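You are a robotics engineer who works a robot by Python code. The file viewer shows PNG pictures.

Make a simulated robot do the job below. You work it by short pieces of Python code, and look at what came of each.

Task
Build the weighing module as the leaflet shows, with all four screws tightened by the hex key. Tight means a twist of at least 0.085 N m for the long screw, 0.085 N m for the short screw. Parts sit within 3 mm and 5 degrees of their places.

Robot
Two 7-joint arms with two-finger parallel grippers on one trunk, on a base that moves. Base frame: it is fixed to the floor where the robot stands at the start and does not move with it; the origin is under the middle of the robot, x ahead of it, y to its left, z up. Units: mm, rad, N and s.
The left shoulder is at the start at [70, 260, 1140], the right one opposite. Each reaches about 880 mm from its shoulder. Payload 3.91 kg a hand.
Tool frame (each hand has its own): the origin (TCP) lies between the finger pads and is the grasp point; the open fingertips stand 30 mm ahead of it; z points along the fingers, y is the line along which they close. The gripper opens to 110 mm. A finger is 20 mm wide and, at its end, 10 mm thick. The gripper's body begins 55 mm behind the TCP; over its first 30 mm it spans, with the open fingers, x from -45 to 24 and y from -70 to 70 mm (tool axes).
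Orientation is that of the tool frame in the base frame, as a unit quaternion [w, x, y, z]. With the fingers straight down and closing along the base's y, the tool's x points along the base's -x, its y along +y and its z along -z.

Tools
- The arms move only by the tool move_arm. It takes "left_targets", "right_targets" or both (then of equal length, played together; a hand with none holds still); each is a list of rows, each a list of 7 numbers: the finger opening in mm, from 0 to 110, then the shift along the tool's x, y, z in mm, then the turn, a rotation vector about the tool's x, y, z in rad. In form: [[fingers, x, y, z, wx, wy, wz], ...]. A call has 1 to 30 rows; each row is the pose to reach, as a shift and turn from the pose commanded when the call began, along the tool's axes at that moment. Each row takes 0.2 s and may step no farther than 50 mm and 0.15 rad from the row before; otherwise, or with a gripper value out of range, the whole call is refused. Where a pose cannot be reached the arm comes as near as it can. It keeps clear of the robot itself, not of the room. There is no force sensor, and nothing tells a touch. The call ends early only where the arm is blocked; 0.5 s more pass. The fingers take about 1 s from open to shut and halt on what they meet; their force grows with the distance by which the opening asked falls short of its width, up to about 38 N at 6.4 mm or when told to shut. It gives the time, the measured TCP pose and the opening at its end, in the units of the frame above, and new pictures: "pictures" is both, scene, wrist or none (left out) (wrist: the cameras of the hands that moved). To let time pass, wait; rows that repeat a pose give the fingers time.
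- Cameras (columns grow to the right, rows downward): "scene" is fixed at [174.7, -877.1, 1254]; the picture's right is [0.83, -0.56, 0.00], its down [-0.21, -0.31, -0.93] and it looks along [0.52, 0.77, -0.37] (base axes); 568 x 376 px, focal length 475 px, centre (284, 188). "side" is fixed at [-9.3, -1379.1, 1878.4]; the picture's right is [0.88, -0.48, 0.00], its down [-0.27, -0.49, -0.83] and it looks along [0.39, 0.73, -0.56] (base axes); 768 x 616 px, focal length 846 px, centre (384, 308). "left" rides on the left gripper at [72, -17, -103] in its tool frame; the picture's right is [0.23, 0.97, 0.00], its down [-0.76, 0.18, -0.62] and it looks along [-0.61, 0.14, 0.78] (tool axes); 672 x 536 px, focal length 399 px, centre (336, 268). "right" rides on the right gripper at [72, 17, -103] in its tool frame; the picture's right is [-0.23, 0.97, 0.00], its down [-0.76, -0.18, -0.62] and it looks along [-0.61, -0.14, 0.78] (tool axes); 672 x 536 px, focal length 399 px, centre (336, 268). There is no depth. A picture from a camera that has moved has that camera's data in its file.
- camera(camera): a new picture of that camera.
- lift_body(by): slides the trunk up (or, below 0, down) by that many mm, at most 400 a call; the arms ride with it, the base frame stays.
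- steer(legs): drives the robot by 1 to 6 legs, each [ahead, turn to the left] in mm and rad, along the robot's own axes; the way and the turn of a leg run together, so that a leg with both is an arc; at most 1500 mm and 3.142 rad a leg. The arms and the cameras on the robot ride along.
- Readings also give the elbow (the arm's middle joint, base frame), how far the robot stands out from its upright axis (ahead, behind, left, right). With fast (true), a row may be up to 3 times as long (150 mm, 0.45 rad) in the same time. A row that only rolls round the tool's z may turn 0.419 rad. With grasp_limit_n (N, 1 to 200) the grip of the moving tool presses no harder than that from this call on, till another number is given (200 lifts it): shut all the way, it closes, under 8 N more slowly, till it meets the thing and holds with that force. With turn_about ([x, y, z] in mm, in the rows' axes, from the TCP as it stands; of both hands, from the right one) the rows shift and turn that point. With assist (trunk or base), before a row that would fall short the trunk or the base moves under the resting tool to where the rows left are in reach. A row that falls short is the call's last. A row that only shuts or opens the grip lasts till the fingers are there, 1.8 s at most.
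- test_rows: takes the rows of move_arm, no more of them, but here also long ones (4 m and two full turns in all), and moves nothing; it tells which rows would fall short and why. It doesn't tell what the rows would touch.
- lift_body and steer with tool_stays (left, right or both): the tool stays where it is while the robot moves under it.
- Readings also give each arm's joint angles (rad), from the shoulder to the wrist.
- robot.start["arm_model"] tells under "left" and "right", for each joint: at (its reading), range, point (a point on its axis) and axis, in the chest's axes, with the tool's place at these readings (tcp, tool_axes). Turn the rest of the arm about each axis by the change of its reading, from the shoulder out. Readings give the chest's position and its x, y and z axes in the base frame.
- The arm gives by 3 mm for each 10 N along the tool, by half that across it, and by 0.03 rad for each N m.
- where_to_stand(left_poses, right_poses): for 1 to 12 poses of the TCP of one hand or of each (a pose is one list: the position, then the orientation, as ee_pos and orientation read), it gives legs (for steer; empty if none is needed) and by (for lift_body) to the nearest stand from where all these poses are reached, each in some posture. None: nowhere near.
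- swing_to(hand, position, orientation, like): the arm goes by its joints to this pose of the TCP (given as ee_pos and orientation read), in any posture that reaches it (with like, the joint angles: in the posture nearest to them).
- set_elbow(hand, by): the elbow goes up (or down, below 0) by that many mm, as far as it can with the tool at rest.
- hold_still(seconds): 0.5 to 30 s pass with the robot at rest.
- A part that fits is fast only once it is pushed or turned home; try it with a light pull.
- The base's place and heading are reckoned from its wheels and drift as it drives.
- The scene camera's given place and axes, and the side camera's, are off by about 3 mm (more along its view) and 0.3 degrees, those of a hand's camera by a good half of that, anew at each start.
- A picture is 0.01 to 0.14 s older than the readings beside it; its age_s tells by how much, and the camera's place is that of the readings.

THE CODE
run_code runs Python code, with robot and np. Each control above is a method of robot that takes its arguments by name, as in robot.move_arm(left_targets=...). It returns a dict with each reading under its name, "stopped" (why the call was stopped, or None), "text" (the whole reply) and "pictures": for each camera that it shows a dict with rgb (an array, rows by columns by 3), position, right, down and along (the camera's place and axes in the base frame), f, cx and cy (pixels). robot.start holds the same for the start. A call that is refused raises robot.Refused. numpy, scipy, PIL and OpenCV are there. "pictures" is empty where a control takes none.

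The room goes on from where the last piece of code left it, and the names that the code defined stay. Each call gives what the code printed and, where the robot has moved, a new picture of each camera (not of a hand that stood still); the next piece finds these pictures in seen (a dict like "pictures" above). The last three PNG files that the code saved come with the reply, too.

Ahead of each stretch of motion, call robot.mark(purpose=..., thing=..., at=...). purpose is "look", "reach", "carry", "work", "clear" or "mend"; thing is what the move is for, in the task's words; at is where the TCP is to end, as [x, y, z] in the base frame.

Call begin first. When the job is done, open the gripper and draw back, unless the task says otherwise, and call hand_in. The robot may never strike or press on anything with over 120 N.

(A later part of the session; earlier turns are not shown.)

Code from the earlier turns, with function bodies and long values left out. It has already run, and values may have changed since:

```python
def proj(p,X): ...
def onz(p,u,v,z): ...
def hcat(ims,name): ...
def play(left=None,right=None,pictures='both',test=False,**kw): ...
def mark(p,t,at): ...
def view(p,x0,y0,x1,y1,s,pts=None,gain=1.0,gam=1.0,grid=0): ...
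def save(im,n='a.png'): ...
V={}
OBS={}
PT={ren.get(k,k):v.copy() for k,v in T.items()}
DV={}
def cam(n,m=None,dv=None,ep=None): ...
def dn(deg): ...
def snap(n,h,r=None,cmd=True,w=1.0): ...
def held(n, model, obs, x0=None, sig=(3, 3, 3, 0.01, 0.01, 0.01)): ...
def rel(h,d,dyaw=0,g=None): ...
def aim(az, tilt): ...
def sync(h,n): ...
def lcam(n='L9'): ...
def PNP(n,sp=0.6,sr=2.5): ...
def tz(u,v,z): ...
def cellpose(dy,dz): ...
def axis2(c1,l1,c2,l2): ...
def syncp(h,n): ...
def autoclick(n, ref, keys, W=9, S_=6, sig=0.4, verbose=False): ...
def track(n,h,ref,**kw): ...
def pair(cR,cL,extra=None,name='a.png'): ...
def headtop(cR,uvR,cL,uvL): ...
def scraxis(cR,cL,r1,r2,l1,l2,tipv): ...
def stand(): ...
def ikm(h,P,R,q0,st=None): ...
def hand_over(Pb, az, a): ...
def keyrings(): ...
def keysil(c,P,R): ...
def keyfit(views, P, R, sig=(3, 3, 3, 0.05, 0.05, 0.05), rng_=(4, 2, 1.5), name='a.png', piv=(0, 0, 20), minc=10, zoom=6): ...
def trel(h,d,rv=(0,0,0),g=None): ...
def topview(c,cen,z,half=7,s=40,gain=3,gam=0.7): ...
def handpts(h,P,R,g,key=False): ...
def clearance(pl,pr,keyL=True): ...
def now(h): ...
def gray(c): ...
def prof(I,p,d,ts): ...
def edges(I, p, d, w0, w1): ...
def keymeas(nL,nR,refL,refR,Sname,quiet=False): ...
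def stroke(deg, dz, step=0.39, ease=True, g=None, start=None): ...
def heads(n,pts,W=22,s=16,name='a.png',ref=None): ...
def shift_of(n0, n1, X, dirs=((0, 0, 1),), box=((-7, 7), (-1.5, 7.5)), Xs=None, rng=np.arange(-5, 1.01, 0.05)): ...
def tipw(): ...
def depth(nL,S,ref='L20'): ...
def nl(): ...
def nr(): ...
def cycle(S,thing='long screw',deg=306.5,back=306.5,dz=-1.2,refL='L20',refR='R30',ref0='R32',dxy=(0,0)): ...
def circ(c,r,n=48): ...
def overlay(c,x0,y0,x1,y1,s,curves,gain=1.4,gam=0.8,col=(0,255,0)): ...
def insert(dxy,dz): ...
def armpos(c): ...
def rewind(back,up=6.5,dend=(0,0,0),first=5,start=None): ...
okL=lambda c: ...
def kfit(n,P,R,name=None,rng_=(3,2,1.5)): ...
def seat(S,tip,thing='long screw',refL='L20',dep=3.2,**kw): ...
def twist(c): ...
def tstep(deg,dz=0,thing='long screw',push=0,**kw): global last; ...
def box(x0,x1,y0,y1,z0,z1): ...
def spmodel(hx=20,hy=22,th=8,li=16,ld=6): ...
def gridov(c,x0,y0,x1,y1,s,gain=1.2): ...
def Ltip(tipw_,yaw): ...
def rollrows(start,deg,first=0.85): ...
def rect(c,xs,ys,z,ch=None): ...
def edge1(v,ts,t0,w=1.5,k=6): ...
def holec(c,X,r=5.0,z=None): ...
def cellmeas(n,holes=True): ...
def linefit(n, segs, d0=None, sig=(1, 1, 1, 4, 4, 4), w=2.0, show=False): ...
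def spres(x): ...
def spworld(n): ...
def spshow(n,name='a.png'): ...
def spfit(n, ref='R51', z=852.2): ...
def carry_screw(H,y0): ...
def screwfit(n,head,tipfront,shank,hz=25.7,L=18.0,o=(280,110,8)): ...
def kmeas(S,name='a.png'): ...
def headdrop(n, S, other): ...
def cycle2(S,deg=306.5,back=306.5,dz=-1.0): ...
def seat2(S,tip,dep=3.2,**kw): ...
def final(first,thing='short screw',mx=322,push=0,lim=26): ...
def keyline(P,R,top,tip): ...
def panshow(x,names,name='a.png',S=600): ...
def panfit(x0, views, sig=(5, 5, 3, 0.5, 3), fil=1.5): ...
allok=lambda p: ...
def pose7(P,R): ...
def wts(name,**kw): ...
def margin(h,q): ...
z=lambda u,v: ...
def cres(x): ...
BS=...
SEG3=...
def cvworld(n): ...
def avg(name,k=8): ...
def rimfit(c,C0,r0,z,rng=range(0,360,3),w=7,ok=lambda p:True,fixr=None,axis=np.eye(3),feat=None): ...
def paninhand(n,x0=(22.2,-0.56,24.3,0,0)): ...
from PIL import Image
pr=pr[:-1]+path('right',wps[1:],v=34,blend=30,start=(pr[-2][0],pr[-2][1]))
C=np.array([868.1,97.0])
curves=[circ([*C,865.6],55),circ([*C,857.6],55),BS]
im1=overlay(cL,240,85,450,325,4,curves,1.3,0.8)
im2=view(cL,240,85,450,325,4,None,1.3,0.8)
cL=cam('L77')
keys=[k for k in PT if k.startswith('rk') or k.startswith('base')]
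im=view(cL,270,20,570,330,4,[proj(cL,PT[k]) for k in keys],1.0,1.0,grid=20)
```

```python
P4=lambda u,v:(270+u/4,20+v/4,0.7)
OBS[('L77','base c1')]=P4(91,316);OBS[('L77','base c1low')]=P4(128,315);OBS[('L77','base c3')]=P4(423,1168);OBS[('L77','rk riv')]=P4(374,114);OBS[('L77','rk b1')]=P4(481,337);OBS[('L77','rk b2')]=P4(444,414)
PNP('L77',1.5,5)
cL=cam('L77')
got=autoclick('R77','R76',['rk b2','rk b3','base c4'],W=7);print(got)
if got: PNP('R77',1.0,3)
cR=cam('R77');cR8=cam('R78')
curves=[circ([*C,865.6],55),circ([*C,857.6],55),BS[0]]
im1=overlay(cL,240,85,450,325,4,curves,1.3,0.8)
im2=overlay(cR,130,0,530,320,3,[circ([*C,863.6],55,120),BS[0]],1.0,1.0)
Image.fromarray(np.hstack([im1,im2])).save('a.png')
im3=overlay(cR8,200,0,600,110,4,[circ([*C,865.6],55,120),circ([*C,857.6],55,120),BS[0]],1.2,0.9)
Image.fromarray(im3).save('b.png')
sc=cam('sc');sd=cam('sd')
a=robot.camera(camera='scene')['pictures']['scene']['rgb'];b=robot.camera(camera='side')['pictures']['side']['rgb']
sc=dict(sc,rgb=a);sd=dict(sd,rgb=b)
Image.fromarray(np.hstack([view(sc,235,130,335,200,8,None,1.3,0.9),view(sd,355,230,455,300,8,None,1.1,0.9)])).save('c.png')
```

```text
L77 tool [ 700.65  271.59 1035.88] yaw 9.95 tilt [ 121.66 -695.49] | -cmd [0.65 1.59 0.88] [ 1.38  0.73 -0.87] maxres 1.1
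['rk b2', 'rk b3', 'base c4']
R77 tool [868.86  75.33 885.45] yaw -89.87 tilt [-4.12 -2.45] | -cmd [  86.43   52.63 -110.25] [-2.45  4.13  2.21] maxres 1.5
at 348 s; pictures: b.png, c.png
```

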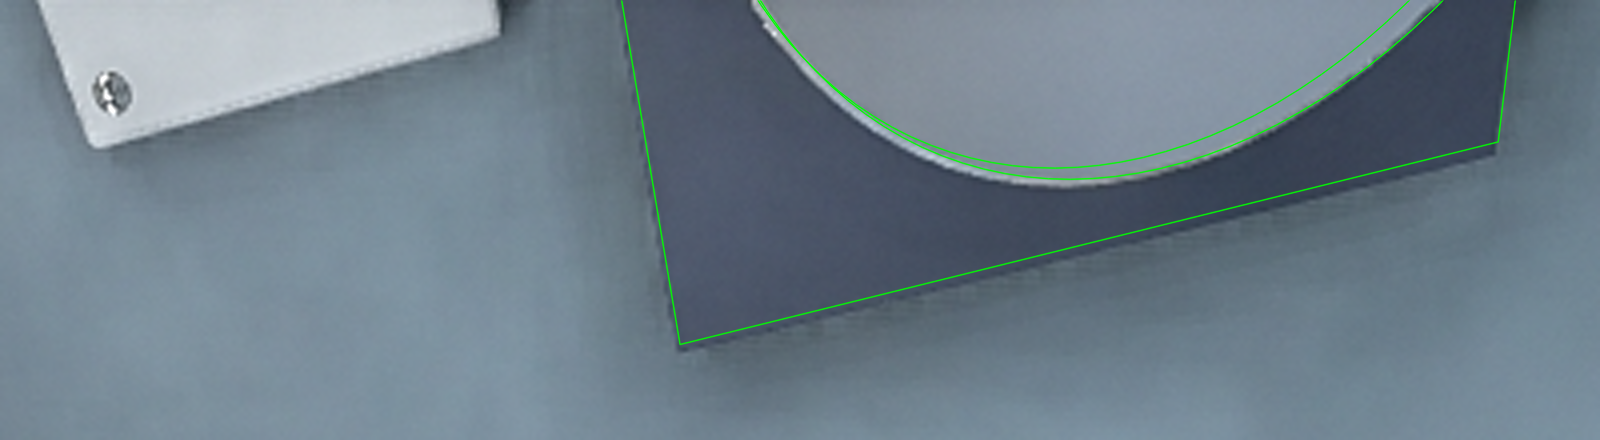

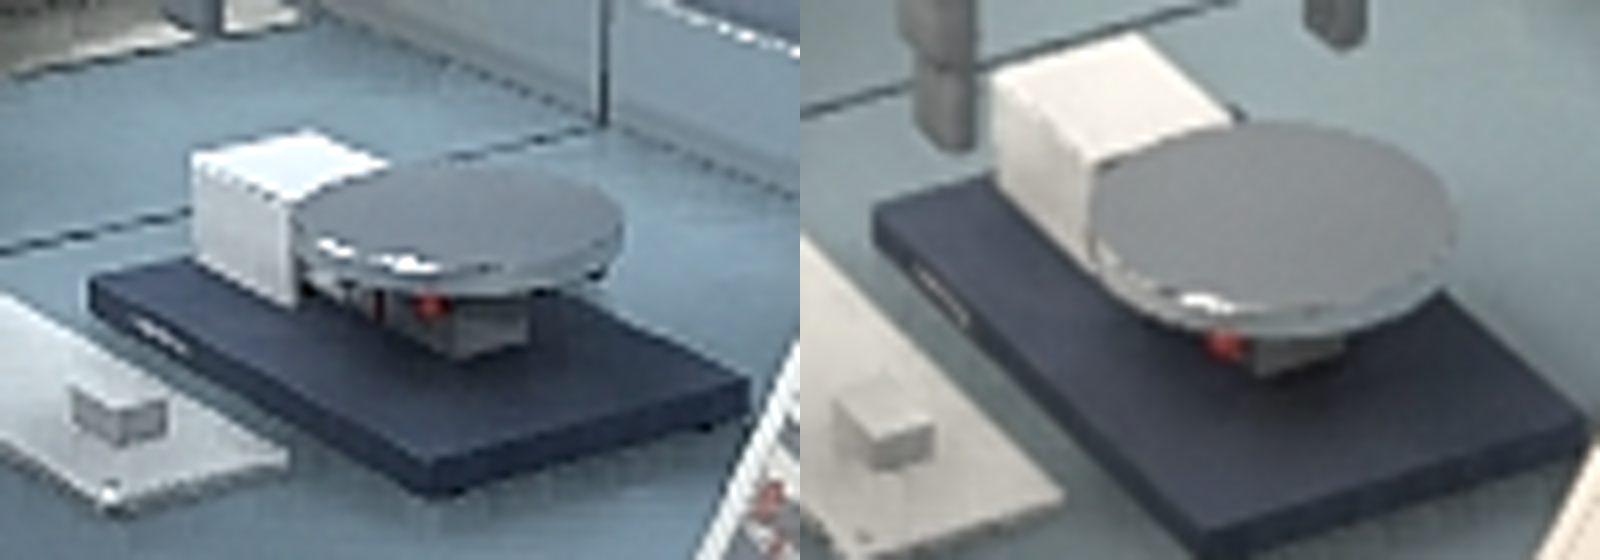

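```python
Image.fromarray(np.hstack([im1,im2])).save('ov1.png')
# cover corners from the left view
for nm,(u,v),z in (('bottom front-near',(381,768),816.3),('bottom back-near',(548,933),816.3),('bottom back-far',(466,1066),816.3)):
    print(nm,onz(cL,270+u/4,20+v/4,z).round(1))
```

```text
bottom front-near [844.9 161.4 816.3]
bottom back-near [845.7 222.3 816.3]
bottom back-far [894.8 224.4 816.3]
at 348 s; pictures: none, as the robot has not moved
```

```python
Image.fromarray(np.hstack([im1,im2])[:950]).save('ov2.png')
print(im1.shape,im2.shape)
```

```text
(960, 840, 3) (960, 1200, 3)
at 348 s; pictures: none, as the robot has not moved
```

```python
Image.fromarray(im1).save('ov3.png');Image.fromarray(im2).save('ov4.png')
```

```text
at 348 s; pictures: ov3.png, ov4.png
```

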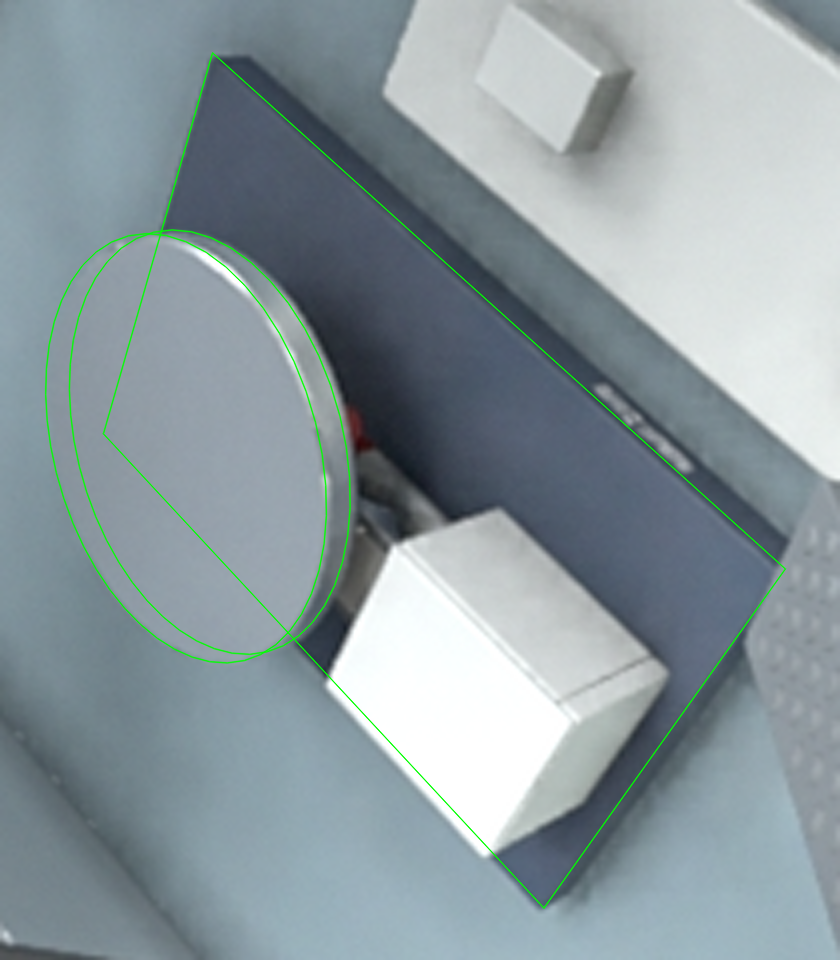

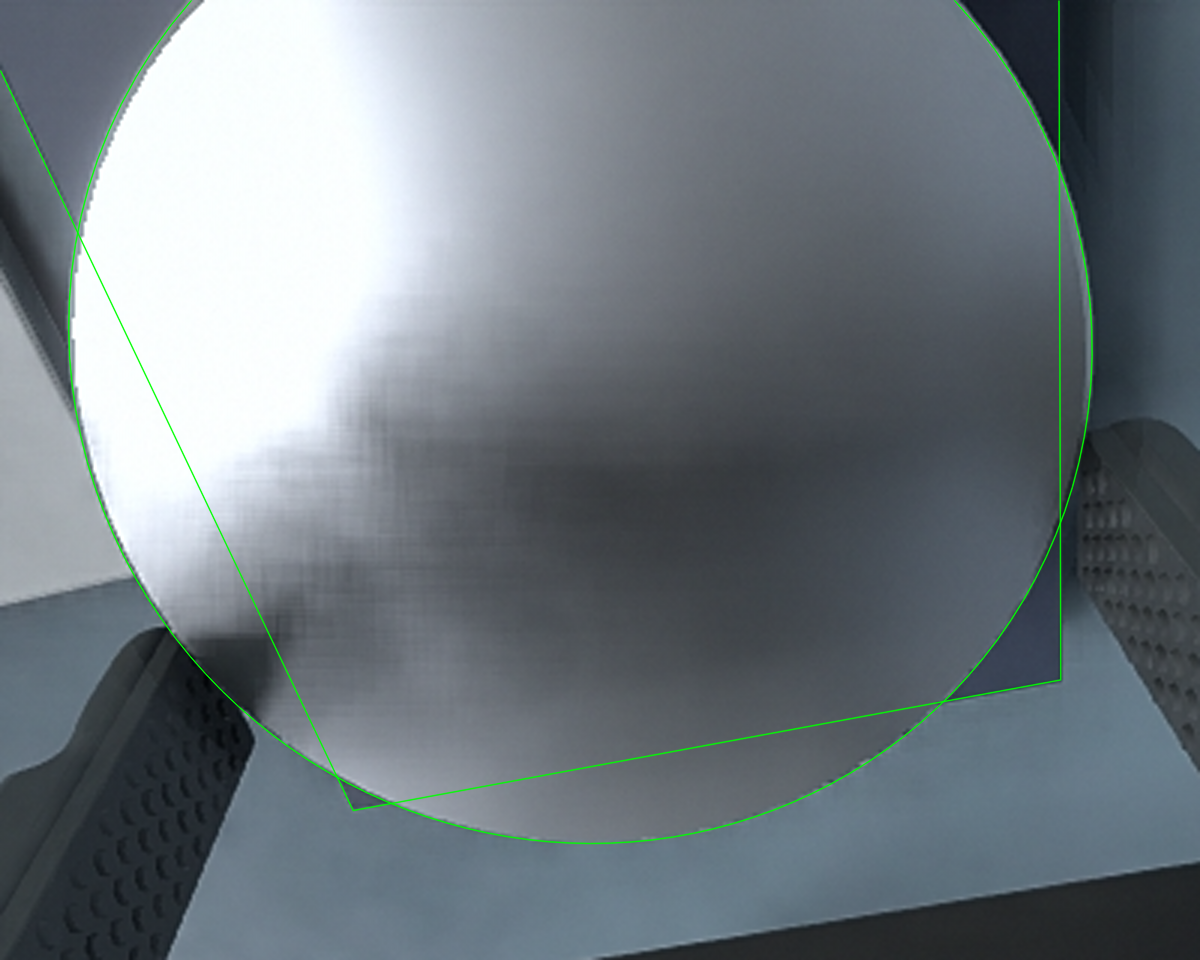

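Request:
hand_in()

```text
Handed in.
```

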